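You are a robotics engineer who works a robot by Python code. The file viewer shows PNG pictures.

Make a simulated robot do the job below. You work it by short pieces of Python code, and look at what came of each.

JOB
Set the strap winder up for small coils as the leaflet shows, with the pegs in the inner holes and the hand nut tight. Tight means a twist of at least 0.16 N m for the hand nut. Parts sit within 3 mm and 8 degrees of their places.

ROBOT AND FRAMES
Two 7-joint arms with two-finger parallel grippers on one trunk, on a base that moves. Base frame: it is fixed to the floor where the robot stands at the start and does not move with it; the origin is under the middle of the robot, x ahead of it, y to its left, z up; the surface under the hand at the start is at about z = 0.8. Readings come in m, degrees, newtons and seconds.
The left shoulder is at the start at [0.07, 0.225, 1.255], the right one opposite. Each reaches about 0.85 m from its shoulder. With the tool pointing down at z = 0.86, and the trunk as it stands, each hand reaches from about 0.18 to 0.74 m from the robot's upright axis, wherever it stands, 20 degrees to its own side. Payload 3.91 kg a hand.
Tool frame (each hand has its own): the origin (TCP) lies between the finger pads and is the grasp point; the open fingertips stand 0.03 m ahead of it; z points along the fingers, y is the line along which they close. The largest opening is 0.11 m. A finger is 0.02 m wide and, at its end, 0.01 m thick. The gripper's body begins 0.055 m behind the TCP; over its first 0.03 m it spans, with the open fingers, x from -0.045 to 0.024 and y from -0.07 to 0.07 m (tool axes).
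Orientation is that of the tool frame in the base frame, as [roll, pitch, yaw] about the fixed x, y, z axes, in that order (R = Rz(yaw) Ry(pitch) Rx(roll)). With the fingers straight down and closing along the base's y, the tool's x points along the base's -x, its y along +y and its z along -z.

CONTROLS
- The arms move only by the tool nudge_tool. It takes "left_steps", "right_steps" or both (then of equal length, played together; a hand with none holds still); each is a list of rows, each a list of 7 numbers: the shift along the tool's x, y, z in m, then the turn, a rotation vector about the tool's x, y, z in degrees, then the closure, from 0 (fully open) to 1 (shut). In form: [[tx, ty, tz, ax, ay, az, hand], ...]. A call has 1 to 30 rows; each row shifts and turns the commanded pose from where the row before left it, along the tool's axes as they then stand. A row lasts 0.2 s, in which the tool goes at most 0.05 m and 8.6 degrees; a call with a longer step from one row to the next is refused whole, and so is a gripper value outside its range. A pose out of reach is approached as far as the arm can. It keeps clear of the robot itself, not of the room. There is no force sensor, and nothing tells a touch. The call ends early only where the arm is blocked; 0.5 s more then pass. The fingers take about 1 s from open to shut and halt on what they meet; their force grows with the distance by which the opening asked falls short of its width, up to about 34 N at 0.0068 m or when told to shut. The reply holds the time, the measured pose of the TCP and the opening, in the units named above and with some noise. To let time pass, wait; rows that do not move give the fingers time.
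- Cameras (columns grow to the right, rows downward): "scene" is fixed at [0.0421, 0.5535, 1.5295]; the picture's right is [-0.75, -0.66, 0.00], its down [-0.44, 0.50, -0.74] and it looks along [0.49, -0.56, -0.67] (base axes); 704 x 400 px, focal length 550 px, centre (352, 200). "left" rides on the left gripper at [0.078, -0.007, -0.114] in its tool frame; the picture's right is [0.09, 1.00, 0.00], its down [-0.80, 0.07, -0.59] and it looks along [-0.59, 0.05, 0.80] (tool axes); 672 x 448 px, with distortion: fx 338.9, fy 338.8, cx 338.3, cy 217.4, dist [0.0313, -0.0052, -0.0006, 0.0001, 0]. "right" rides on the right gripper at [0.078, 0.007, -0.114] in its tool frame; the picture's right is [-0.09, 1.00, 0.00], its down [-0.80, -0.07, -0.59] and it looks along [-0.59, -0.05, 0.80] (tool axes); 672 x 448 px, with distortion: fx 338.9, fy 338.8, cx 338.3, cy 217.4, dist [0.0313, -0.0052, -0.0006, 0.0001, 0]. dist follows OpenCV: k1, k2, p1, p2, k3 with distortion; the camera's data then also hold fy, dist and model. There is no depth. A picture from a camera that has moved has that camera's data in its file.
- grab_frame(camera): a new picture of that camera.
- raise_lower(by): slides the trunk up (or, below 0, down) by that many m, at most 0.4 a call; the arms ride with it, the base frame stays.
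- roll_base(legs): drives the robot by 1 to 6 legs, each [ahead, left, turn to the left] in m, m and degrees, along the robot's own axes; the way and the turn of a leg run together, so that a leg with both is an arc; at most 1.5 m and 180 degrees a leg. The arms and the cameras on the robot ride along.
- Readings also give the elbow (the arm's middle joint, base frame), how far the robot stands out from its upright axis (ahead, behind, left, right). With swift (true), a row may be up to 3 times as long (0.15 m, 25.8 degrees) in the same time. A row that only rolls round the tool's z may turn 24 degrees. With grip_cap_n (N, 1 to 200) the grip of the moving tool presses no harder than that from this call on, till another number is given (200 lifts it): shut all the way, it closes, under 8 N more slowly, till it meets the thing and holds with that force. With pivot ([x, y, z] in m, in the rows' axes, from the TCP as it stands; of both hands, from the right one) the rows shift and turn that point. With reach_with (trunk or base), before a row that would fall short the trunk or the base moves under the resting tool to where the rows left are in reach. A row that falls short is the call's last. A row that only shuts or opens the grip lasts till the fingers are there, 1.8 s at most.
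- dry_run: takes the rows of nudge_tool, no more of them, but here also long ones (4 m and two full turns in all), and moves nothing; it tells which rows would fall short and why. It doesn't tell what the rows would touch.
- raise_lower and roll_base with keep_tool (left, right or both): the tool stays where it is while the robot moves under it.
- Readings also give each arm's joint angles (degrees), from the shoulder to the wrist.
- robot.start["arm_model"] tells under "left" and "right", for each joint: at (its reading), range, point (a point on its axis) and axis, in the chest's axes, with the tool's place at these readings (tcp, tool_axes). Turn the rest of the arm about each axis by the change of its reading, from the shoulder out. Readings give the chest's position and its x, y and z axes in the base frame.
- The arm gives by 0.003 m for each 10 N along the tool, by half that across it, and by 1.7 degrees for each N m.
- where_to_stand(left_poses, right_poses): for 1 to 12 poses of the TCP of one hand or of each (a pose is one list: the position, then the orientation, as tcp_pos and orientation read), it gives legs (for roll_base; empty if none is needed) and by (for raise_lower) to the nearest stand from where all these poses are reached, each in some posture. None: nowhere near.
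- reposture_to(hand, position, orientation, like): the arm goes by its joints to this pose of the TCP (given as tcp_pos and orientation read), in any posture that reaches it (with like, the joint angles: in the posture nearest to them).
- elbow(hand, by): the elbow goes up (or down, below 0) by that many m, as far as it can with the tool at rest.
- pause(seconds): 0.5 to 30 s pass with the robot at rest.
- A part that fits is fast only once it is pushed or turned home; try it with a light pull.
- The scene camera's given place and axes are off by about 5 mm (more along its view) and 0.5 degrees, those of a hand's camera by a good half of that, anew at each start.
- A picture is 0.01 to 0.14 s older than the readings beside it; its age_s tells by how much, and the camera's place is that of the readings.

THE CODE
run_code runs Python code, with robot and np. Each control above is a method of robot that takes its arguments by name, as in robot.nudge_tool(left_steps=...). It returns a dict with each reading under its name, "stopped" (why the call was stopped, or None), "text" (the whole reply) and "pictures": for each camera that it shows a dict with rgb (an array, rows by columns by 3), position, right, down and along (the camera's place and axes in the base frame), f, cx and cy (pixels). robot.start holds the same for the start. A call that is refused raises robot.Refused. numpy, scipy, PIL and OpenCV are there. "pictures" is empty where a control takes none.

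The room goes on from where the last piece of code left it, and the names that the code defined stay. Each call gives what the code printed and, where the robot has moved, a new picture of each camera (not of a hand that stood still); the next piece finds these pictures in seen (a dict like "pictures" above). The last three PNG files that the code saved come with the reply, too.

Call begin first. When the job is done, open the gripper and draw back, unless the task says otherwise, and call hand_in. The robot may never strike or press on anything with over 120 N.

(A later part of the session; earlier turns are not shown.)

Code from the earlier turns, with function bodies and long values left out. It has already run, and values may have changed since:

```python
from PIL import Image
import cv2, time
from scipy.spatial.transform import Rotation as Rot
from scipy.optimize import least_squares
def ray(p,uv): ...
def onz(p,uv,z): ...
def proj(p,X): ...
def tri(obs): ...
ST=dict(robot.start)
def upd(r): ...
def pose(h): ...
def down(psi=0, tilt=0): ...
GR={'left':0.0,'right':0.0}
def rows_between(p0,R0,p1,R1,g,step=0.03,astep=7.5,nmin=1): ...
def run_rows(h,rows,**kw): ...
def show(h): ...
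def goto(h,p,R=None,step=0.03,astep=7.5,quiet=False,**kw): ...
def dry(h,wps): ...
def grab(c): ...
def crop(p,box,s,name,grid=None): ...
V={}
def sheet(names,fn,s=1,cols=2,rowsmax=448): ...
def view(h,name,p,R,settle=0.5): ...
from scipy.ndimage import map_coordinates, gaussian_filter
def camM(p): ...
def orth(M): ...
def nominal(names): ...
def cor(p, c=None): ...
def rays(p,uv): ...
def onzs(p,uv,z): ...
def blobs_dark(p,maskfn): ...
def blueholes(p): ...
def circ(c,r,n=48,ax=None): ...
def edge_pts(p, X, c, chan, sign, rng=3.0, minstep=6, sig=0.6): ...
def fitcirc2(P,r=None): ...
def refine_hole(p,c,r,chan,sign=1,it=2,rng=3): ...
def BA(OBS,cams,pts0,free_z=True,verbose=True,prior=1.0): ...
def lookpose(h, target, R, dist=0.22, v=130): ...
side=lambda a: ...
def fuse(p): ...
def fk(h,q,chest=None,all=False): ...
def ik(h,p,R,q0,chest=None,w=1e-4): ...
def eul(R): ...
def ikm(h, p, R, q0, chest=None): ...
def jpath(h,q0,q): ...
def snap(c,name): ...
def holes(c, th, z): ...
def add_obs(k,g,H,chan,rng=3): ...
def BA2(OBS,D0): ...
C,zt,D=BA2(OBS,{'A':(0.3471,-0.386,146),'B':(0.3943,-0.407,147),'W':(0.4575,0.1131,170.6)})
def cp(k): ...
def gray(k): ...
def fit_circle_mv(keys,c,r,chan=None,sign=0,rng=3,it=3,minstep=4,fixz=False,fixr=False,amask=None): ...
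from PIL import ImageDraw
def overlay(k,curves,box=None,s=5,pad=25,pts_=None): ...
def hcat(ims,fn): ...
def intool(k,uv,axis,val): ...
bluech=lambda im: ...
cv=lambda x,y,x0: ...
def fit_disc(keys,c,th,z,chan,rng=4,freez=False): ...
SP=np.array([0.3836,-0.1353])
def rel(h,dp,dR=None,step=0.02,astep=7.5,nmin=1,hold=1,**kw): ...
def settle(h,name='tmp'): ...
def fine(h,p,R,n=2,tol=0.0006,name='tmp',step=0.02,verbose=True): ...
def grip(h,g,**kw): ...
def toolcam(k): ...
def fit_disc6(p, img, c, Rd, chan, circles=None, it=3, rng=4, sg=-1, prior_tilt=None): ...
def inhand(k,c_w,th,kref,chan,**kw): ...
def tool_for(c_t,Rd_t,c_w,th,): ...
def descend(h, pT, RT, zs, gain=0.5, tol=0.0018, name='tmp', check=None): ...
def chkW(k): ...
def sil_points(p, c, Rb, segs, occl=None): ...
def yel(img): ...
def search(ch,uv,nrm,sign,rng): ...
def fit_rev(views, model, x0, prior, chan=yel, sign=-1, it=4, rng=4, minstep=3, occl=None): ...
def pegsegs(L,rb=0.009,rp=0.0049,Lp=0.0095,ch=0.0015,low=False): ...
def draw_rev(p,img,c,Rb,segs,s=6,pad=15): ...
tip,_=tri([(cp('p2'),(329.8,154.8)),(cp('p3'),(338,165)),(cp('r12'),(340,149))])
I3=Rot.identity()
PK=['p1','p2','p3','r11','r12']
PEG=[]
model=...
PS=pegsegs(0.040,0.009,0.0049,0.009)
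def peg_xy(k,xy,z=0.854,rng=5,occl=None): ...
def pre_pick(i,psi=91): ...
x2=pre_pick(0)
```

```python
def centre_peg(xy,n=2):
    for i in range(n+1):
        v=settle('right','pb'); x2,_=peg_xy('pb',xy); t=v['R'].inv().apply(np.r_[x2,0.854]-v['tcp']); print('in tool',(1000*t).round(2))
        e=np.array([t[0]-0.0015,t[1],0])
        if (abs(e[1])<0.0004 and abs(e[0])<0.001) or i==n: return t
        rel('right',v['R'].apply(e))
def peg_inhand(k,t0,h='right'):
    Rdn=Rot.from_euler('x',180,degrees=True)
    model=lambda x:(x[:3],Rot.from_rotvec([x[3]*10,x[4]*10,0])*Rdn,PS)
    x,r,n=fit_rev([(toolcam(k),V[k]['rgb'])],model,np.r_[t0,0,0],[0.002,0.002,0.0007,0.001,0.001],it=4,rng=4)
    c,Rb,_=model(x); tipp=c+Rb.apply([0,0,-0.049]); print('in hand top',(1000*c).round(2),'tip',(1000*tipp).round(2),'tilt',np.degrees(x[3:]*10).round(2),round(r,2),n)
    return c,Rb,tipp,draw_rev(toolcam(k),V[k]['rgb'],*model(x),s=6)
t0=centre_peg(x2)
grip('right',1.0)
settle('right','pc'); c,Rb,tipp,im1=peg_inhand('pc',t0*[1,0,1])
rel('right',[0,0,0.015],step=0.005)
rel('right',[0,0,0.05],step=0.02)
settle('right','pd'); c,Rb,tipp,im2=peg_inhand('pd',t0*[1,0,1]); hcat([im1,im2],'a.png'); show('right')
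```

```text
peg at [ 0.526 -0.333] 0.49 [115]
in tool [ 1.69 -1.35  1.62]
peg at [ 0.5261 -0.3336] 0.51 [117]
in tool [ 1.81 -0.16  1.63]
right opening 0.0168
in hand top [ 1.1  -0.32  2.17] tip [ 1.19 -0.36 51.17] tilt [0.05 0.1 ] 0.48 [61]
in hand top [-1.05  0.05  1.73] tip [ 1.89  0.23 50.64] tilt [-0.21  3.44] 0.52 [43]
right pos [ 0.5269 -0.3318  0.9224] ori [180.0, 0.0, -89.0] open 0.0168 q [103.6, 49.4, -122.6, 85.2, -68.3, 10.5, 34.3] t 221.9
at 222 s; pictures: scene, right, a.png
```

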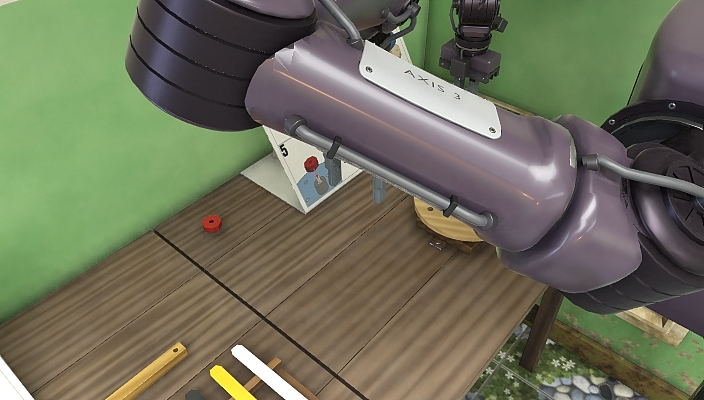

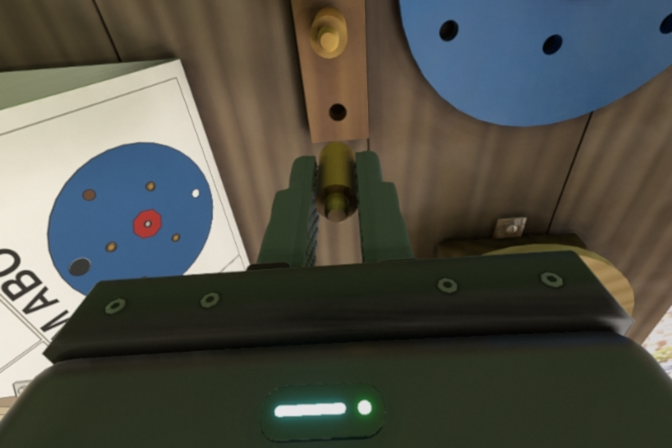

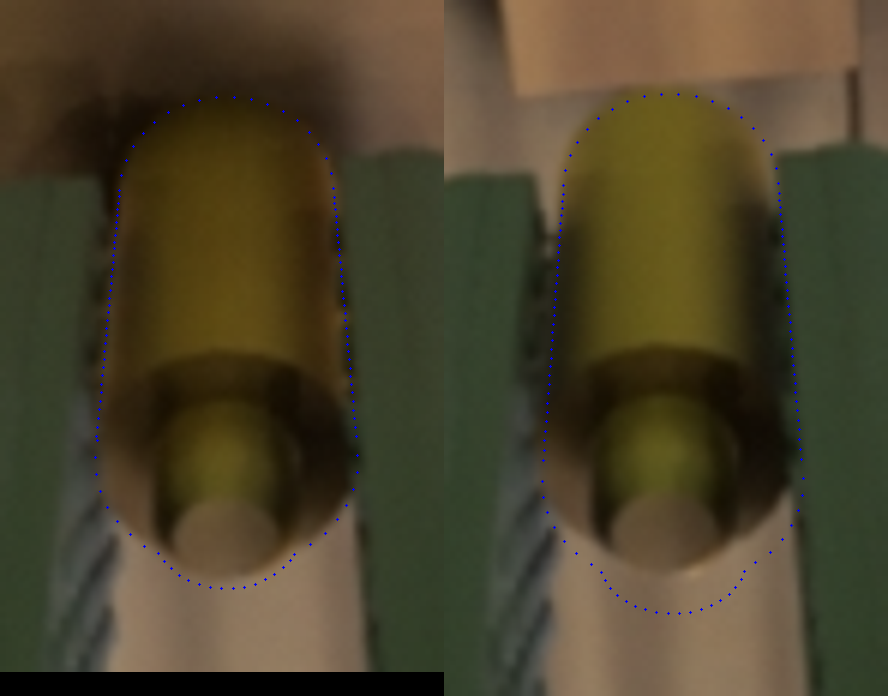

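```python
def search(ch,uv,nrm,sign,rng):
    s=np.arange(-rng,rng+1e-6,0.1); P=uv[:,None,:]+s[None,:,None]*nrm[:,None,:]
    if ch.ndim==3:
        d=np.sqrt(sum(np.gradient(map_coordinates(gaussian_filter(ch[...,i],0.6),[P[...,1],P[...,0]],order=3,mode='nearest'),0.1,axis=1)**2 for i in range(3)))
    else:
        d=np.gradient(map_coordinates(gaussian_filter(ch,0.6),[P[...,1],P[...,0]],order=3,mode='nearest'),0.1,axis=1); d=d*sign if sign else np.abs(d)
    k=d.argmax(1); return P[np.arange(len(k)),k],(k>0)&(k<len(s)-1),d.max(1)
def peg_inhand(k,t0):
    Rdn=Rot.from_euler('x',180,degrees=True)
    model=lambda x:(x[:3],Rot.from_rotvec([x[3]*10,x[4]*10,0])*Rdn,PS)
    x,r,n=fit_rev([(toolcam(k),V[k]['rgb'])],model,np.r_[t0,0,0],[0.002,0.001,0.0003,0.0003,0.001],chan=lambda im:im.astype(float),it=4,rng=3,occl=lambda u,s,fr:(s==0 and 0.25<fr<0.99))
    c,Rb,_=model(x); tipp=c+Rb.apply([0,0,-0.049]); print('in hand top',(1000*c).round(2),'tip',(1000*tipp).round(2),'tilt',np.degrees(x[3:]*10).round(2),round(r,2),n)
    return c,Rb,tipp,draw_rev(toolcam(k),V[k]['rgb'],*model(x),s=6)
c,Rb,tipp,im1=peg_inhand('pd',t0*[1,0,1])
ZW=0.850; TH=181.0
def hole_xy(phi): return SP+0.045*np.array([np.cos(np.radians(phi)),np.sin(np.radians(phi))])
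def disc_in_tool(k,th=None,z=None,chan=0,rng=5,sg=-1):
    v=V[k]; th=TH if th is None else th; z=ZW if z is None else z
    c=v['R'].inv().apply(np.r_[SP,z]-v['tcp']); Rd=v['R'].inv()*Rot.from_euler('z',th,degrees=True)
    p=toolcam(k); img=v['rgb']; H=holes((0,0),0,0)
    cs=[(H[i],0.0052,36,1) for i in range(6)]+[(np.zeros(3),0.09485,160,sg)]
    ch=img[...,chan].astype(float); R0=Rd
    for it in range(3):
        E=[]
        for j,(cc,r,n,s_) in enumerate(cs):
            Xc=circ(cc,r,n); e,ok,st=edge_pts(p,Rd.apply(Xc)+c,Rd.apply(cc)+c,ch,s_,rng if it==0 else 2,5)
            ok&=(e[:,1]<238)&~((e[:,1]>135)&(e[:,0]>240)&(e[:,0]<430))
            if j==6:
                o=Rd.inv().apply(p['position']-c); ok&=((Xc-o)[:,:2]*Xc[:,:2]).sum(1)>0.0003
            if j==6 or ok.sum()>0.85*n: E.append((j,rays(p,e[ok])))
        def f(x):
            R2=Rot.from_rotvec(x[3:6]*10)*Rd; o=R2.inv().apply(p['position']-c-x[:3]); out=[]
            for j,d in E:
                if len(d)==0: continue
                d=R2.inv().apply(d); cc,r=cs[j][:2]; t=(cc[2]-o[2])/d[:,2]; P=o+d*t[:,None]
                out.append((np.linalg.norm(P[:,:2]-cc[:2],axis=1)-r-(x[6] if j<6 else 0))*(0.4 if j==6 else 1))
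            out.append(x[6:7]*0.1); out.append((R2*R0.inv()).as_rotvec()[:2]*0.05)
            return np.concatenate(out)
        s=least_squares(f,np.zeros(7),loss='cauchy',f_scale=0.00015,x_scale=0.001)
        c=c+s.x[:3]; Rd=Rot.from_rotvec(s.x[3:6]*10)*Rd
    cw=v['tcp']+v['R'].apply(c); ew=(v['R']*Rd).as_euler('xyz',degrees=True)
    return c,Rd,f'disc {cw} eul {ew.round(2)} used {[(j,len(d)) for j,d in E]} res {np.median(np.abs(s.fun))*1000:.3f}'
def hole_err(k,j,tipp,verbose=True):
    c,Rd,txt=disc_in_tool(k); h=c+Rd.apply(holes((0,0),0,0)[j]); e=V[k]['R'].apply(h-tipp)
    if verbose: print('hole-tip mm',(e*1000).round(2),txt)
    return e
def over_hole(phi,psi,via=None):
    R=down(psi); xy=hole_xy(phi)
    p0,R0=pose('right'); goto('right',[p0[0],p0[1],1.01],R0,quiet=True)
    if via is not None: goto('right',[0.44,-0.25,1.01],down(via),quiet=True)
    goto('right',np.r_[xy,0.959]-R.apply(tipp),R,quiet=True)
    settle('right','h0')
    fine('right',np.r_[xy,ZW+0.025]-R.apply(tipp),R,n=1,name='h1'); show('right')
    return R
print(holes(SP,TH,ZW))
Rh=over_hole(241,61)
c,Rb,tipp,im2=peg_inhand('h1',t0*[1,0,1]); hcat([im1,im2],'a.png')
e=hole_err('h1',1,tipp)
```

```text
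in hand top [ 2.36 -0.21  1.58] tip [ 1.56 -0.11 50.57] tilt [-0.11 -0.94] 0.25 [77]
[[ 0.3116 -0.1366  0.85  ]
 [ 0.3618 -0.1747  0.85  ]
 [ 0.3604 -0.0967  0.85  ]
 [ 0.4207 -0.197   0.85  ]
 [ 0.4286 -0.1345  0.85  ]
 [ 0.4185 -0.0723  0.85  ]]
fine right err mm [ 0.6 -1.1  0.3] deg [-0.04 -0.16 -0.32] t 228.8
right pos [ 0.3621 -0.1728  0.925 ] ori [179.8, -0.1, -118.7] open 0.0168 q [107.8, 44.0, -124.8, 125.9, -64.6, -2.3, 106.2] t 228.8
in hand top [ 2.1  -0.18  1.67] tip [ 1.35  0.09 50.66] tilt [-0.32 -0.87] 0.29 [74]
hole-tip mm [  0.8   -1.1  -24.48] disc [ 0.3834 -0.1349  0.8501] eul [  -0.     -0.03 -178.81] used [(0, 36), (6, 63)] res 0.030
at 229 s; pictures: scene, right, a.png
```

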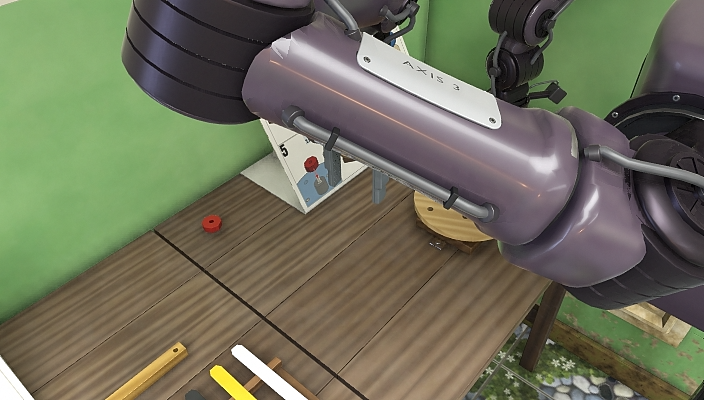

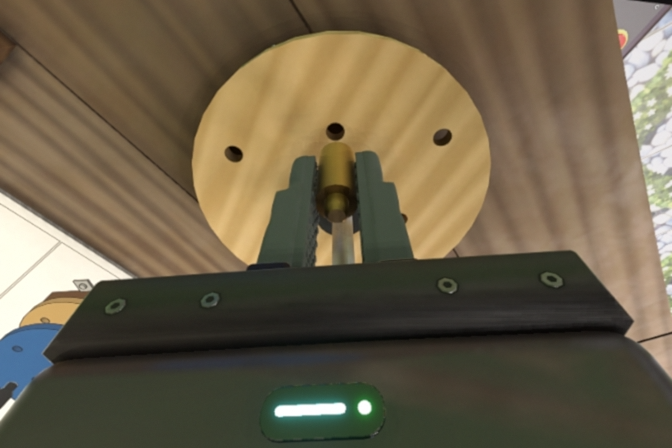

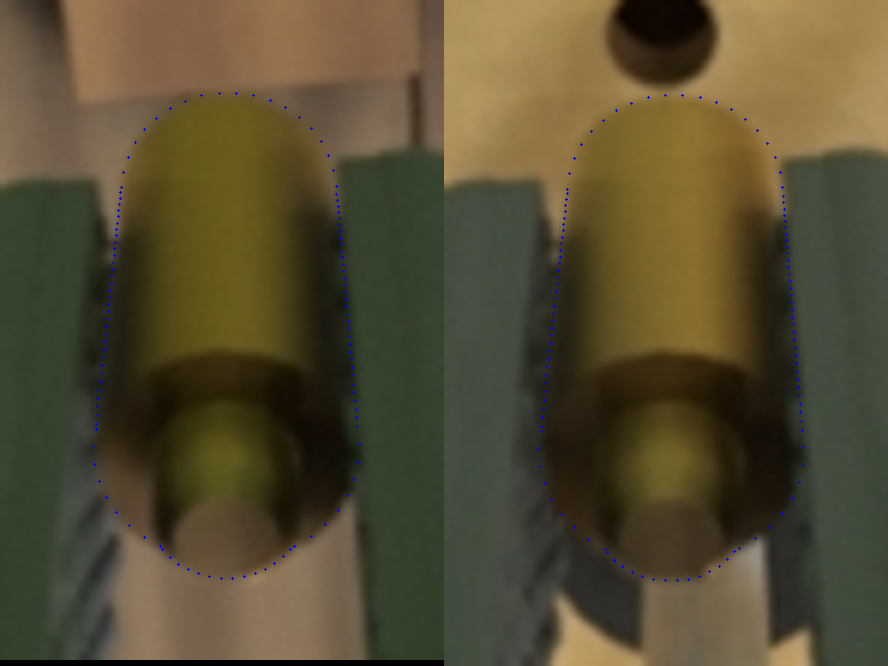

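```python
import inspect
def occ_fingers(e): return (e[:,1]>238)|((e[:,1]>141)&(e[:,0]>285)&(e[:,0]<386))|((e[:,1]>176)&(e[:,0]>252)&(e[:,0]<420))
def disc_in_tool(k,th=None,z=None,chan=0,rng=5,sg=-1,skip=(),occ=occ_fingers):
    v=V[k]; th=TH if th is None else th; z=ZW if z is None else z
    c=v['R'].inv().apply(np.r_[SP,z]-v['tcp']); Rd=v['R'].inv()*Rot.from_euler('z',th,degrees=True)
    p=toolcam(k); img=v['rgb']; H=holes((0,0),0,0)
    cs=[(H[i],0.0052,36,1) for i in range(6)]+[(np.zeros(3),0.09485,160,sg)]
    ch=img[...,chan].astype(float); R0=Rd
    for it in range(3):
        E=[]
        for j,(cc,r,n,s_) in enumerate(cs):
            if j in skip: continue
            Xc=circ(cc,r,n); e,ok,st=edge_pts(p,Rd.apply(Xc)+c,Rd.apply(cc)+c,ch,s_,rng if it==0 else 2,5)
            ok&=~occ(e)
            if j==6:
                o=Rd.inv().apply(p['position']-c); ok&=((Xc-o)[:,:2]*Xc[:,:2]).sum(1)>0.0003
            if j==6 or ok.sum()>0.85*n: E.append((j,rays(p,e[ok])))
        def f(x):
            R2=Rot.from_rotvec(x[3:6]*10)*Rd; o=R2.inv().apply(p['position']-c-x[:3]); out=[]
            for j,d in E:
                if len(d)==0: continue
                d=R2.inv().apply(d); cc,r=cs[j][:2]; t=(cc[2]-o[2])/d[:,2]; P=o+d*t[:,None]
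                out.append((np.linalg.norm(P[:,:2]-cc[:2],axis=1)-r-(x[6] if j<6 else 0))*(0.4 if j==6 else 1))
            out.append(x[6:7]*0.1); out.append((R2*R0.inv()).as_rotvec()[:2]*0.05)
            return np.concatenate(out)
        s=least_squares(f,np.zeros(7),loss='cauchy',f_scale=0.00015,x_scale=0.001)
        c=c+s.x[:3]; Rd=Rot.from_rotvec(s.x[3:6]*10)*Rd
    cw=v['tcp']+v['R'].apply(c); ew=(v['R']*Rd).as_euler('xyz',degrees=True)
    return c,Rd,f'disc {cw} eul {ew.round(2)} used {[(j,len(d)) for j,d in E]} res {np.median(np.abs(s.fun))*1000:.3f}'
def insert_peg(j,tipp,k0='h1',heights=(0.012,0.004,0.002,-0.002,-0.005,-0.008),tol=0.0012):
    e=hole_err(k0,j,tipp)
    for hgt in heights:
        g=1.0 if hgt>0 else 0.5
        if hgt<0 and -e[2]>0 and np.linalg.norm(e[:2])>0.0008:
            rel('right',[e[0],e[1],0]); settle('right','h2'); e=hole_err('h2',j,tipp)
        rel('right',[g*e[0],g*e[1],e[2]+hgt],step=0.005); settle('right','h2'); print('aim',hgt,end=' '); e=hole_err('h2',j,tipp)
        if -e[2]-hgt>tol: print('LAG'); return False,e
    return True,e
tipp=np.array([0.0015,0.0,0.0506])
ok,e=insert_peg(1,tipp)
c,Rb,tp2,im2=peg_inhand('h2',t0*[1,0,1]); hcat([im1,im2],'a.png')
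```

```text
hole-tip mm [  0.8   -0.93 -24.53] disc [ 0.3834 -0.1349  0.8501] eul [   0.02   -0.06 -178.82] used [(0, 36), (1, 36), (3, 36), (6, 63)] res 0.042
aim 0.012 hole-tip mm [ -0.26  -0.6  -12.27] disc [ 0.3826 -0.1358  0.8502] eul [  -0.07   -0.09 -178.87] used [(0, 36), (3, 36), (6, 57)] res 0.027
aim 0.004 hole-tip mm [ 0.11  0.57 -4.45] disc [ 0.3835 -0.135   0.85  ] eul [  -0.09   -0.13 -178.81] used [(0, 36), (3, 36), (6, 53)] res 0.026
aim 0.002 hole-tip mm [ 0.43 -0.73 -1.76] disc [ 0.3839 -0.1351  0.8496] eul [  -0.06   -0.11 -178.86] used [(0, 36), (3, 36), (6, 53)] res 0.032
hole-tip mm [-0.17  0.73 -1.81] disc [ 0.3834 -0.1357  0.8509] eul [  -0.03   -0.02 -178.89] used [(0, 36), (3, 36), (6, 50)] res 0.031
aim -0.002 hole-tip mm [0.07 0.1  2.04] disc [ 0.3832 -0.1357  0.8503] eul [  -0.1    -0.09 -178.65] used [(0, 36), (3, 36), (6, 50)] res 0.037
aim -0.005 hole-tip mm [ 0.08 -0.26  5.12] disc [ 0.3839 -0.1361  0.85  ] eul [  -0.02   -0.04 -178.67] used [(0, 36), (3, 36), (6, 49)] res 0.032
aim -0.008 hole-tip mm [0.04 0.26 7.82] disc [ 0.3838 -0.1361  0.8504] eul [  -0.03   -0.11 -178.34] used [(0, 36), (3, 36), (6, 47)] res 0.036
in hand top [ 1.89 -0.13  1.58] tip [ 2.4  -0.1  50.57] tilt [-0.03  0.6 ] 0.21 [76]
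at 237 s; pictures: scene, right, a.png
```

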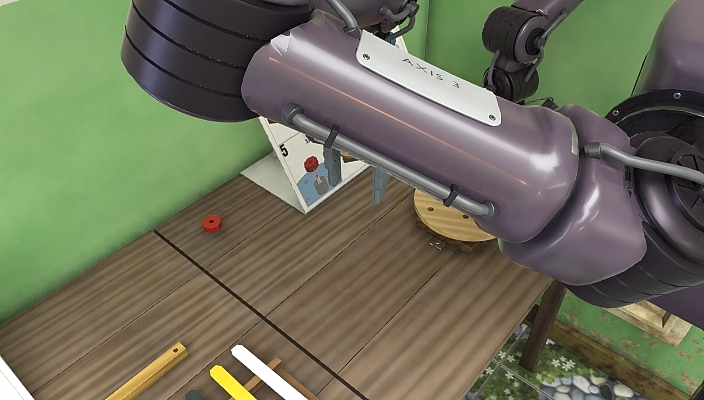

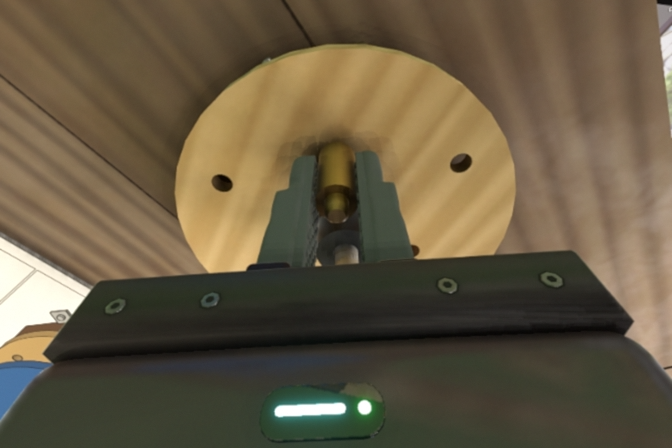

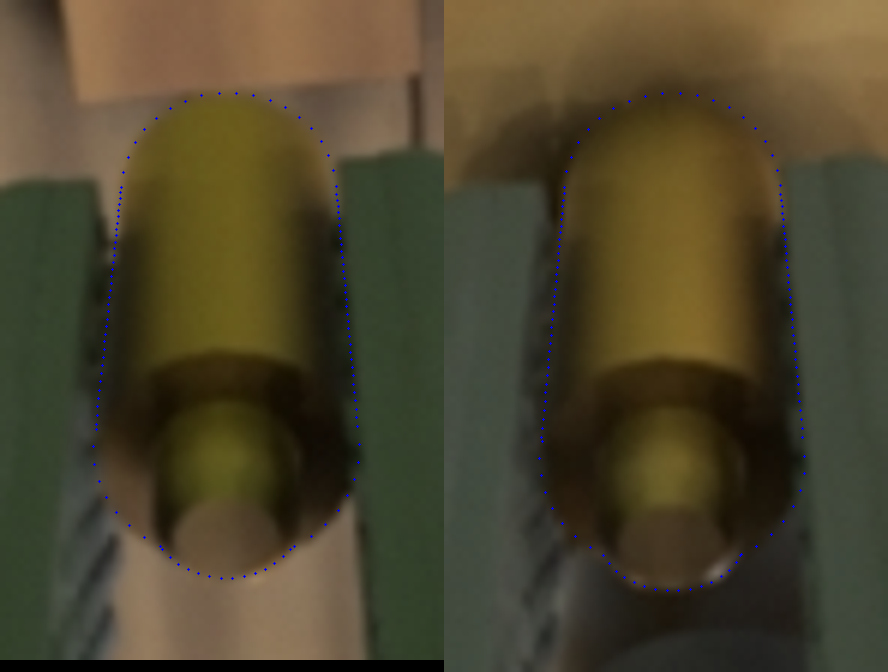

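```python
def seat_release(j,tipp,push=0.0035):
    rel('right',[0,0,-push],step=0.002); settle('right','h3'); e=hole_err('h3',j,tipp)
    rel('right',[0,0,0.0015]); settle('right','h4'); e=hole_err('h4',j,tipp)
    return e
e=seat_release(1,tipp)
assert e[2]>0.0083
grip('right',0.66)
rel('right',[0,0,0.045],step=0.015)
settle('right','h5'); c_,Rd_,txt=disc_in_tool('h5',skip=(1,)); print(txt)
x,im=peg_xy('h5',hole_xy(241.5),z=0.890); print(hole_xy(241.5)); im.save('a.png')
```

```text
hole-tip mm [-0.34 -0.34  8.94] disc [ 0.3834 -0.1356  0.85  ] eul [  -0.08   -0.06 -178.29] used [(0, 36), (3, 36), (6, 47)] res 0.034
hole-tip mm [-0.33 -0.38  8.96] disc [ 0.3834 -0.1355  0.85  ] eul [  -0.07   -0.05 -178.24] used [(0, 36), (3, 36), (6, 47)] res 0.037
right opening 0.038
disc [ 0.3835 -0.1348  0.8504] eul [  -0.09   -0.08 -178.28] used [(0, 36), (3, 36), (6, 68)] res 0.037
peg at [ 0.3629 -0.1738] 0.2 [78]
[ 0.3621 -0.1748]
at 242 s; pictures: scene, right, a.png
```

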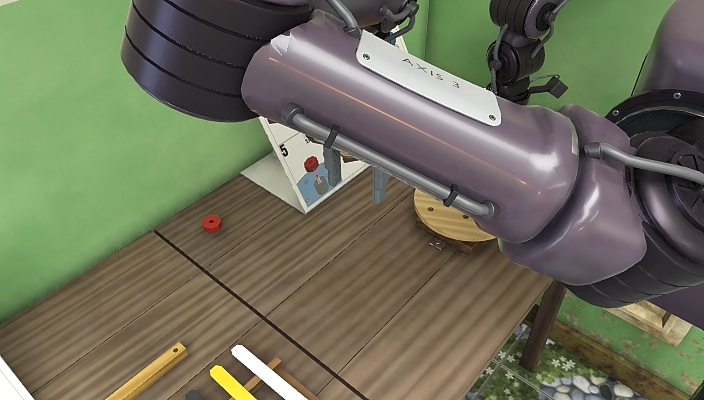

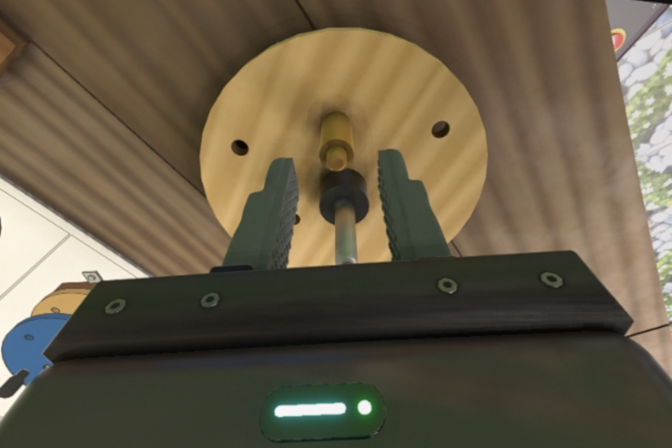

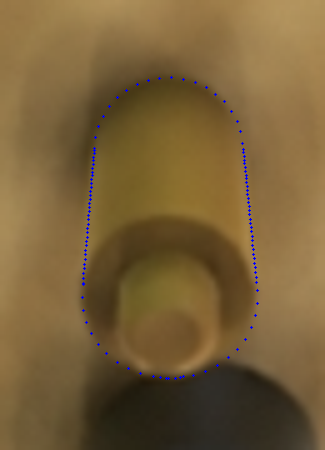

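```python
TH=181.7
rel('right',[0,0,0.06],step=0.02)
goto('right',(0.47,-0.30,1.0),down(80),quiet=True)
def pick_peg(i):
    x2=pre_pick(i); t0=centre_peg(x2)
    grip('right',1.0)
    assert 0.0155<ST['right_opening']<0.0185
    rel('right',[0,0,0.015],step=0.005); rel('right',[0,0,0.05],step=0.02)
    settle('right','pd'); c,Rb,tp,im=peg_inhand('pd',t0*[1,0,1]); 
    return t0,tp,im
t0,tp,im1=pick_peg(1)
tipp=np.array([(t0[0]+tp[0])/2,0,t0[2]+0.049]); print(tipp)
Rh=over_hole(1.7,181.7,via=135)
c,Rb,tp2,im2=peg_inhand('h1',t0*[1,0,1]); hcat([im1,im2],'a.png')
e=hole_err('h1',4,tipp)
```

```text
right opening 0.0416
fine right err mm [ 0.8 -1.3 -0.5] deg [ 0.02  0.08 -0.27] t 250.2
peg at [ 0.5269 -0.3823] 0.29 [107]
fine right err mm [-0.4 -0.4  0.8] deg [ 0.18  0.2  -0.31] t 254.1
peg at [ 0.5278 -0.3828] 0.68 [105]
peg top in tool mm [ 1.8988 -0.4976  1.1955]
peg at [ 0.5278 -0.3828] 0.54 [107]
in tool [ 1.82 -0.47  1.25]
peg at [ 0.5278 -0.3827] 0.51 [109]
in tool [ 1.74 -0.47  1.19]
peg at [ 0.5278 -0.3835] 0.54 [102]
in tool [0.87 0.53 1.13]
right opening 0.0169
in hand top [ 2.   -0.25  1.07] tip [ 0.56 -0.04 50.05] tilt [-0.26 -1.69] 0.29 [75]
[0.0007 0.     0.0501]
fine right err mm [0.8 0.6 0.3] deg [0.16 0.4  0.28] t 269.6
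right pos [ 0.4265 -0.1352  0.925 ] ori [179.8, -0.5, 1.4] open 0.0168 q [105.5, 33.0, -121.3, 111.2, -64.3, 3.5, -15.9] t 269.6
in hand top [ 1.86 -0.18  1.13] tip [ 0.64 -0.07 50.12] tilt [-0.12 -1.44] 0.36 [74]
hole-tip mm [  0.6    0.32 -24.76] disc [ 0.3838 -0.1357  0.85  ] eul [   0.1     0.   -178.35] used [(3, 36), (4, 32), (5, 36), (6, 63)] res 0.032
at 270 s; pictures: scene, right, a.png
```

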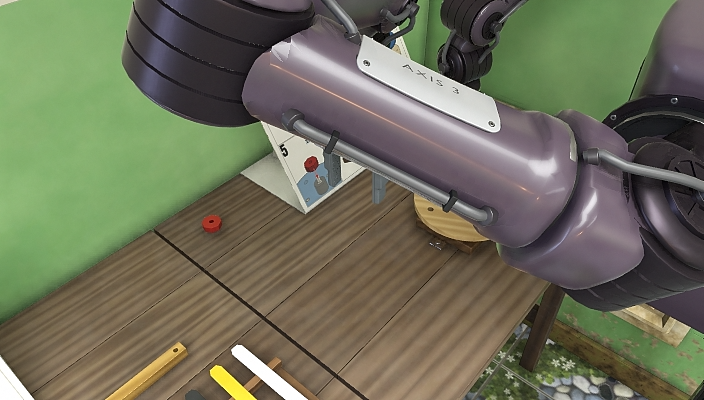

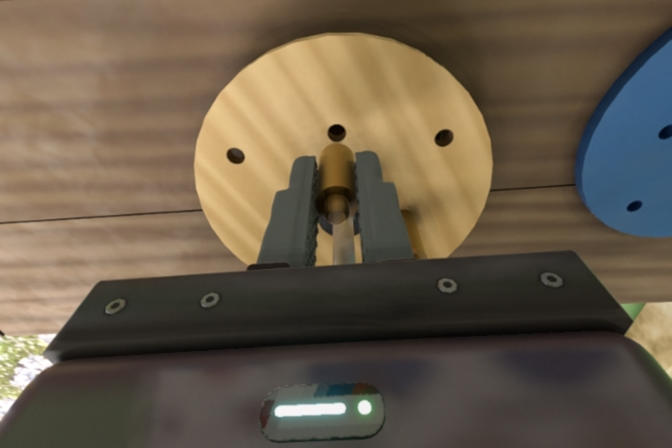

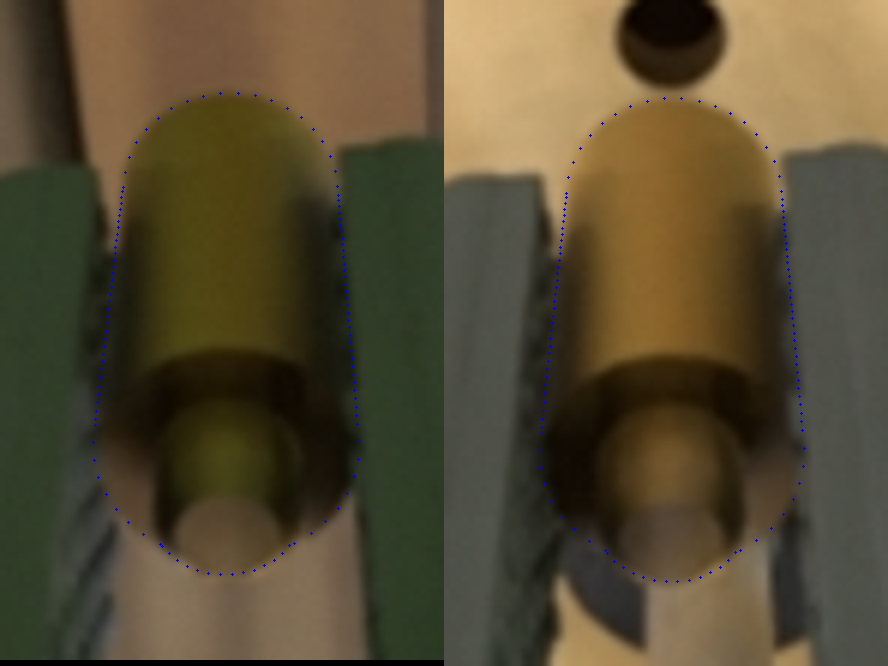

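```python
tipp=np.array([0.0008,0,0.0501])
ok,e=insert_peg(4,tipp)
assert ok
e=seat_release(4,tipp)
c,Rb,tp2,im2=peg_inhand('h4',t0*[1,0,1])
assert e[2]>0.0083
grip('right',0.66)
rel('right',[0,0,0.045],step=0.015)
settle('right','h5'); c_,Rd_,txt=disc_in_tool('h5',skip=(4,1)); print(txt)
TH=(V['h5']['R']*Rd_).as_euler('xyz',degrees=True)[2]%360
x,im=peg_xy('h5',hole_xy(TH-180),z=0.890); print(hole_xy(TH-180)); hcat([im2,im],'a.png')
```

```text
hole-tip mm [  0.51   0.31 -24.79] disc [ 0.3838 -0.1357  0.85  ] eul [   0.1     0.   -178.35] used [(3, 36), (4, 32), (5, 36), (6, 63)] res 0.032
aim 0.012 hole-tip mm [  0.19  -1.06 -12.08] disc [ 0.3839 -0.1348  0.8503] eul [  -0.07   -0.01 -178.26] used [(3, 36), (5, 36), (6, 56)] res 0.033
aim 0.004 hole-tip mm [-0.53  0.29 -4.5 ] disc [ 0.3843 -0.1352  0.8497] eul [   0.03    0.01 -178.31] used [(3, 36), (5, 36), (6, 51)] res 0.040
aim 0.002 hole-tip mm [ 0.59  0.89 -1.74] disc [ 0.3845 -0.1356  0.8505] eul [   0.03    0.   -178.34] used [(3, 36), (5, 36), (6, 52)] res 0.036
hole-tip mm [ 0.2   0.11 -2.05] disc [ 0.3839 -0.1352  0.8499] eul [   0.01    0.01 -178.27] used [(3, 36), (5, 36), (6, 52)] res 0.041
aim -0.002 hole-tip mm [ 0.43 -0.24  2.18] disc [ 0.3832 -0.1353  0.8493] eul [  -0.01   -0.02 -177.65] used [(3, 36), (5, 34), (6, 50)] res 0.029
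aim -0.005 hole-tip mm [0.16 0.38 4.83] disc [ 0.3842 -0.136   0.8501] eul [   0.03   -0.   -177.76] used [(3, 36), (5, 34), (6, 48)] res 0.031
aim -0.008 hole-tip mm [ 0.2  -0.22  8.37] disc [ 0.3844 -0.1354  0.8502] eul [  -0.01   -0.03 -177.67] used [(3, 36), (5, 34), (6, 48)] res 0.026
hole-tip mm [ 0.2  -0.26  8.39] disc [ 0.3837 -0.135   0.8503] eul [  -0.     -0.51 -177.69] used [(3, 36), (5, 34), (6, 48)] res 0.031
hole-tip mm [-0.08 -0.36  8.37] disc [ 0.3838 -0.135   0.8503] eul [  -0.01   -0.54 -177.73] used [(3, 36), (5, 34), (6, 48)] res 0.028
in hand top [ 1.36 -0.15  1.1 ] tip [ 0.99 -0.19 50.1 ] tilt [ 0.05 -0.43] 0.26 [78]
right opening 0.0378
disc [ 0.3847 -0.1347  0.8507] eul [  -0.03   -0.07 -177.74] used [(3, 36), (5, 36), (6, 67)] res 0.031
peg at [ 0.4291 -0.1322] 0.2 [63]
[ 0.4286 -0.1335]
at 283 s; pictures: scene, right, a.png
```

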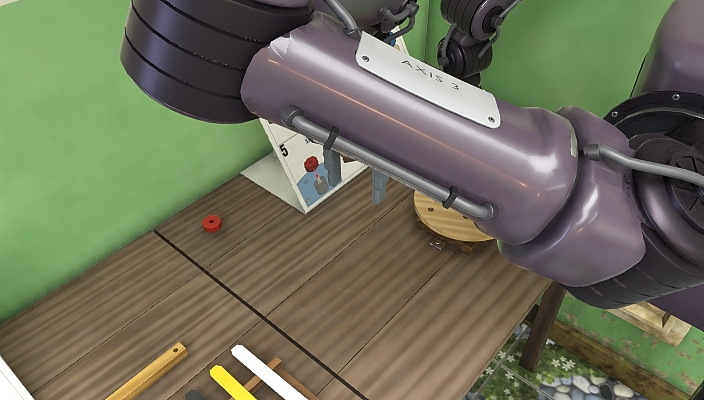

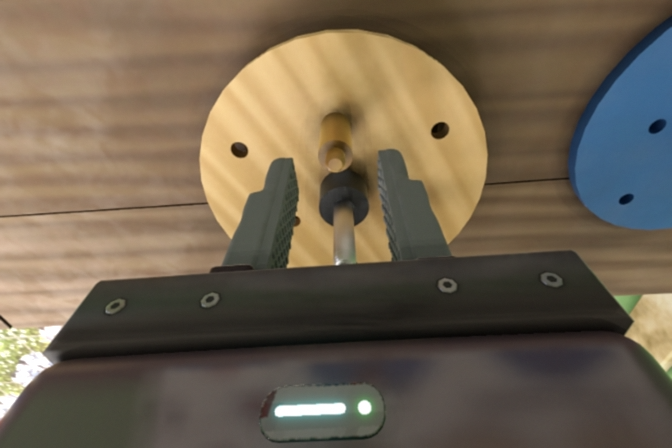

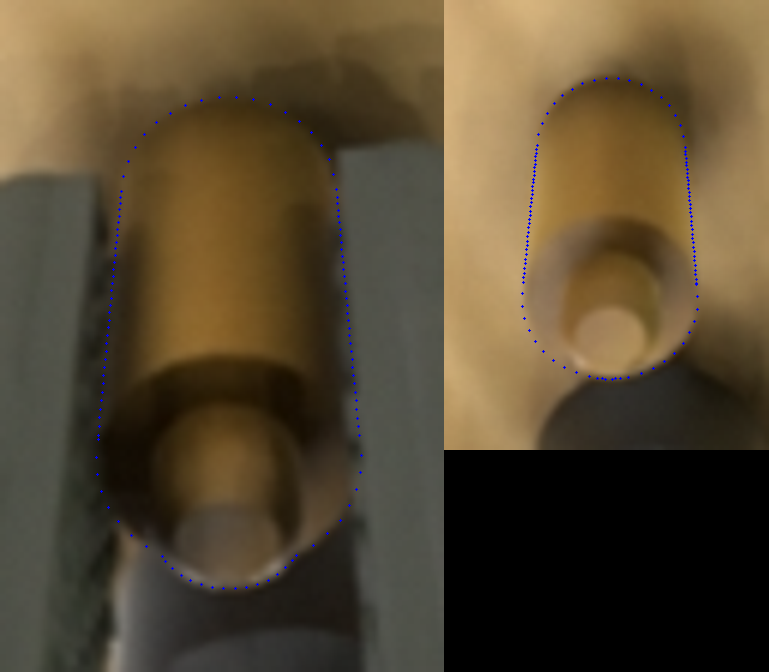

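```python
rel('right',[0,0,0.065],step=0.02)
goto('left',(0.45,0.22,1.05),down(300),quiet=True)
goto('right',(0.47,-0.30,1.0),down(120),quiet=True)
goto('right',(0.52,-0.42,0.98),down(91),quiet=True)
t0,tp,im1=pick_peg(2)
tipp=np.array([(t0[0]+tp[0])/2,0,t0[2]+0.049]); print(tipp)
Rh=over_hole(TH-60,TH+120,via=200)
c,Rb,tp2,im2=peg_inhand('h1',t0*[1,0,1]); hcat([im1,im2],'a.png')
e=hole_err('h1',2,tipp)
```

```text
right opening 0.0417
fine right err mm [ 1.  -0.1  0.5] deg [ 0.15 -0.21  0.07] t 294.8
peg at [ 0.5281 -0.433 ] 0.29 [92]
fine right err mm [0.2 0.5 2. ] deg [-0.2   0.24 -0.43] t 298.0
peg at [ 0.5281 -0.4337] 0.8 [93]
peg top in tool mm [ 1.6501 -0.6347 -0.0526]
peg at [ 0.5282 -0.4338] 0.7 [94]
in tool [ 1.76 -0.6  -0.  ]
peg at [ 0.5287 -0.4328] 0.63 [97]
in tool [ 0.77 -0.03  1.43]
right opening 0.0169
in hand top [ 1.47 -0.31  1.29] tip [ 0.43 -0.15 50.28] tilt [-0.19 -1.23] 0.29 [78]
[0.0006 0.     0.0504]
fine right err mm [-0.2  0.   1.3] deg [-0.11 -0.01  0.05] t 315.3
right pos [ 0.3594 -0.0983  0.9237] ori [-180.0, -0.1, 122.1] open 0.0169 q [109.7, 26.3, -125.2, 122.5, -58.8, 1.5, -121.1] t 315.3
in hand top [ 1.19 -0.43  1.33] tip [ 0.7  -0.23 50.33] tilt [-0.23 -0.58] 0.43 [76]
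hole-tip mm [ -0.09   0.02 -23.86] disc [ 0.3837 -0.1352  0.8499] eul [   0.01    0.08 -177.76] used [(0, 36), (5, 36), (6, 62)] res 0.037
at 315 s; pictures: scene, right, left, a.png
```

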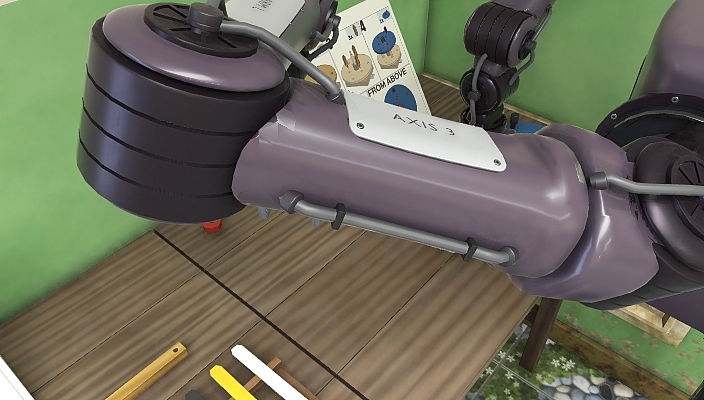

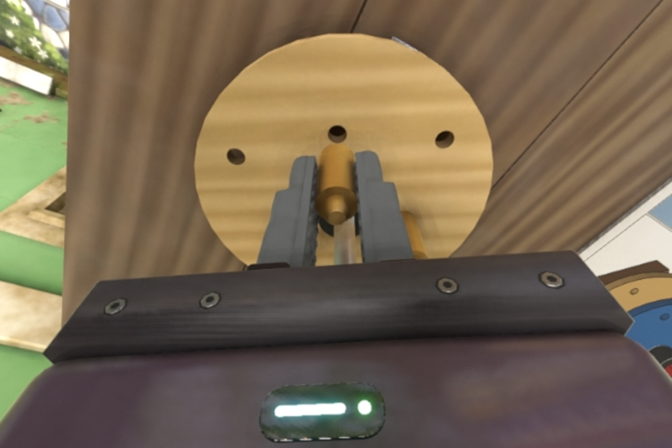

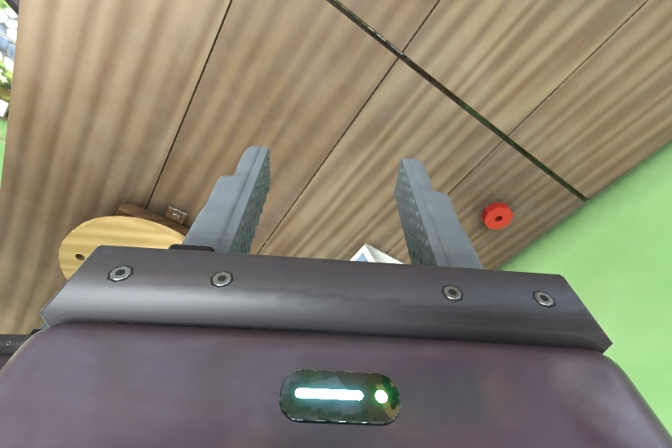

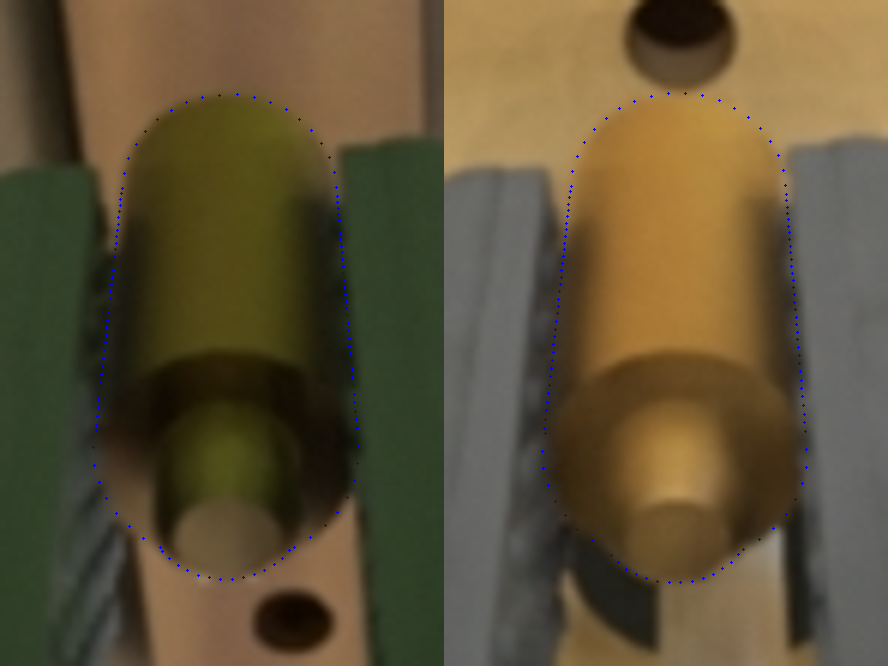

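```python
tipp=np.array([0.0007,-0.0001,0.0503])
ok,e=insert_peg(2,tipp)
assert ok
e=seat_release(2,tipp)
assert e[2]>0.008
grip('right',0.66)
rel('right',[0,0,0.045],step=0.015)
rel('right',[0,0,0.065],step=0.02)
goto('right',(0.3836,-0.1353,1.005),down(200),quiet=True)
grip('right',0.0)
view('right','k1',(0.3836,-0.145,0.995),down(150))
view('right','k2',(0.3836,-0.145,0.995),down(90))
for k in ('k1','k2'):
    c_,Rd_,txt=disc_in_tool(k,skip=(1,2,4),occ=lambda e:e[:,1]>238); print(txt)
    v=V[k]; TH=(v['R']*Rd_).as_euler('xyz',degrees=True)[2]%360; cw=v['tcp']+v['R'].apply(c_)
    for j in (1,2,4):
        hx=holes(cw,TH,0)[j]; x,im=peg_xy(k,hx[:2],z=cw[2]+0.04,rng=3); print('   off mm',(1000*(x-hx[:2])).round(2))
hcat([Image.fromarray(V[k]['rgb'][20:250,200:480]).resize((840,690),Image.BICUBIC) for k in ('k1','k2')],'a.png')
```

```text
hole-tip mm [  0.05  -0.01 -23.99] disc [ 0.3837 -0.1352  0.8499] eul [   0.01    0.08 -177.76] used [(0, 36), (5, 36), (6, 62)] res 0.037
aim 0.012 hole-tip mm [ -0.51   0.46 -12.25] disc [ 0.3826 -0.1352  0.8497] eul [  -0.01    0.05 -177.81] used [(0, 36), (5, 36), (6, 56)] res 0.032
aim 0.004 hole-tip mm [-0.34  0.05 -4.71] disc [ 0.3834 -0.1355  0.8493] eul [   0.02    0.09 -177.78] used [(0, 36), (5, 36), (6, 52)] res 0.034
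aim 0.002 hole-tip mm [ 0.36  0.24 -1.55] disc [ 0.3836 -0.135   0.8498] eul [   0.03    0.03 -177.77] used [(0, 36), (5, 36), (6, 52)] res 0.028
aim -0.002 hole-tip mm [ 0.35 -0.1   1.96] disc [ 0.3834 -0.1343  0.8498] eul [  -0.05    0.08 -177.79] used [(0, 36), (5, 36), (6, 50)] res 0.030
aim -0.005 hole-tip mm [-0.11 -0.33  4.81] disc [ 0.383  -0.1342  0.8497] eul [   0.02    0.07 -177.39] used [(0, 36), (5, 36), (6, 48)] res 0.035
aim -0.008 hole-tip mm [-0.3  -0.18  7.41] disc [ 0.384  -0.1357  0.8506] eul [  -0.03    0.02 -177.39] used [(0, 36), (5, 36), (6, 47)] res 0.034
hole-tip mm [-0.75 -0.02  9.06] disc [ 0.3825 -0.1348  0.8507] eul [   0.79    0.54 -177.44] used [(0, 36), (5, 36), (6, 47)] res 0.030
hole-tip mm [-0.95 -0.01  9.16] disc [ 0.3825 -0.1349  0.8501] eul [  -0.04    0.07 -177.62] used [(0, 36), (5, 36), (6, 46)] res 0.031
right opening 0.0377
right opening 0.11
right pos [ 0.3826 -0.1455  0.9953] ori [179.9, -0.1, -29.9] open 0.11 q [115.4, 40.1, -117.0, 124.8, -71.0, 9.8, 21.8] t 336.6
right pos [ 0.3843 -0.1443  0.9953] ori [179.9, -0.1, -89.8] open 0.11 q [113.9, 40.4, -115.8, 124.4, -71.8, 9.2, 81.1] t 339.2
disc [ 0.3834 -0.1357  0.8498] eul [  -0.1     0.02 -177.7 ] used [(0, 36), (5, 36), (6, 118)] res 0.042
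peg at [ 0.3627 -0.1749] 0.25 [26]
   off mm [0.17 0.68]
peg at [ 0.3586 -0.0972] 0.06 [4]
   off mm [-0.77  0.48]
peg at [ 0.4283 -0.1325] 0.4 [29]
   off mm [-0.04  1.46]
disc [ 0.383  -0.1354  0.8502] eul [  -0.01   -0.04 -177.56] used [(0, 36), (3, 36), (5, 36), (6, 121)] res 0.042
peg at [ 0.3624 -0.1748] 0.43 [50]
   off mm [0.22 0.52]
peg at [ 0.3609 -0.0999] 0.12 [23]
   off mm [ 1.95 -2.52]
peg at [ 0.4282 -0.1323] 0.25 [25]
   off mm [0.16 1.15]
at 339 s; pictures: scene, right, a.png
```

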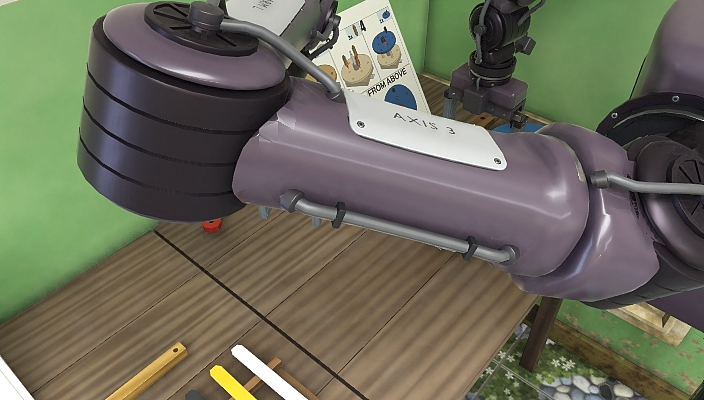

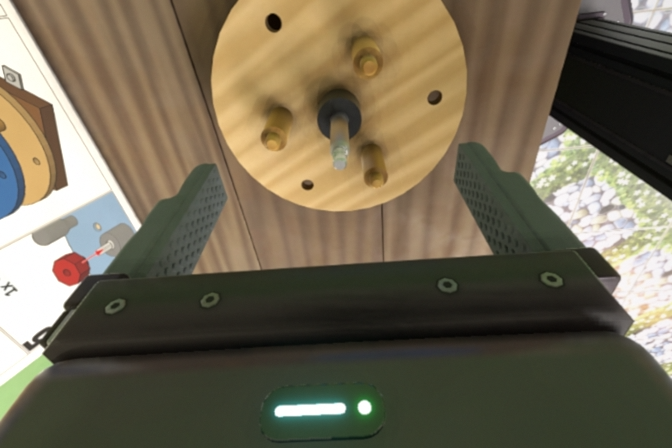

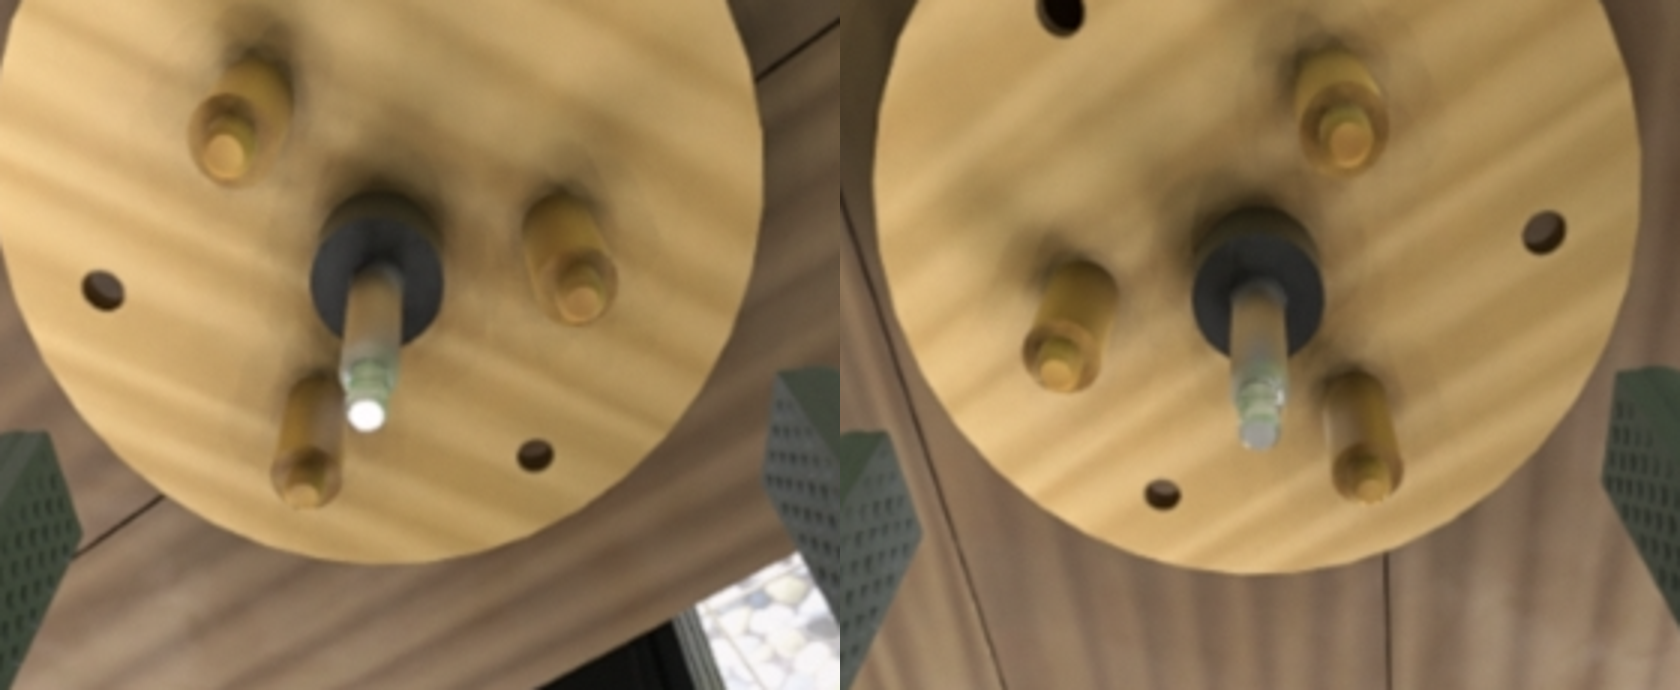

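```python
ims=[]
for k in ('k1','k2'):
    c_,Rd_,txt=disc_in_tool(k,skip=(1,2,4),occ=lambda e:e[:,1]>238); v=V[k]; cw=v['tcp']+v['R'].apply(c_); th=(v['R']*Rd_).as_euler('xyz',degrees=True)[2]%360
    cur=[]
    for j in (1,2,4):
        hx=holes(cw,th,0)[j]; cur+=[circ([*hx[:2],cw[2]+0.04],0.009,20),circ([*hx[:2],cw[2]+0.049],0.0034,10)]
    ims.append(overlay(k,cur,s=5,pad=14))
hcat(ims,'a.png'); TH=182.35
goto('right',(0.39,-0.36,1.0),down(40),quiet=True)
Rg=down(35)
goto('right',(0.3943,-0.4071,0.92),Rg,quiet=True)
grip('right',0.45)
fine('right',np.r_[0.3943,-0.4071,0.89]-Rg.apply([0.0015,0,0]),Rg,n=1,name='b1')
print(fit_disc(['b1'],D['B'][:2],D['B'][2],0.81,2))
```

```text
right opening 0.0604
fine right err mm [ 2.2 -0.2  0.7] deg [0.08 0.16 0.11] t 347.1
(array([ 0.393 , -0.4069]), np.float64(147.03055882952359), np.float64(0.81), 6, np.float64(0.1309329215909389))
at 347 s; pictures: scene, right, a.png
```

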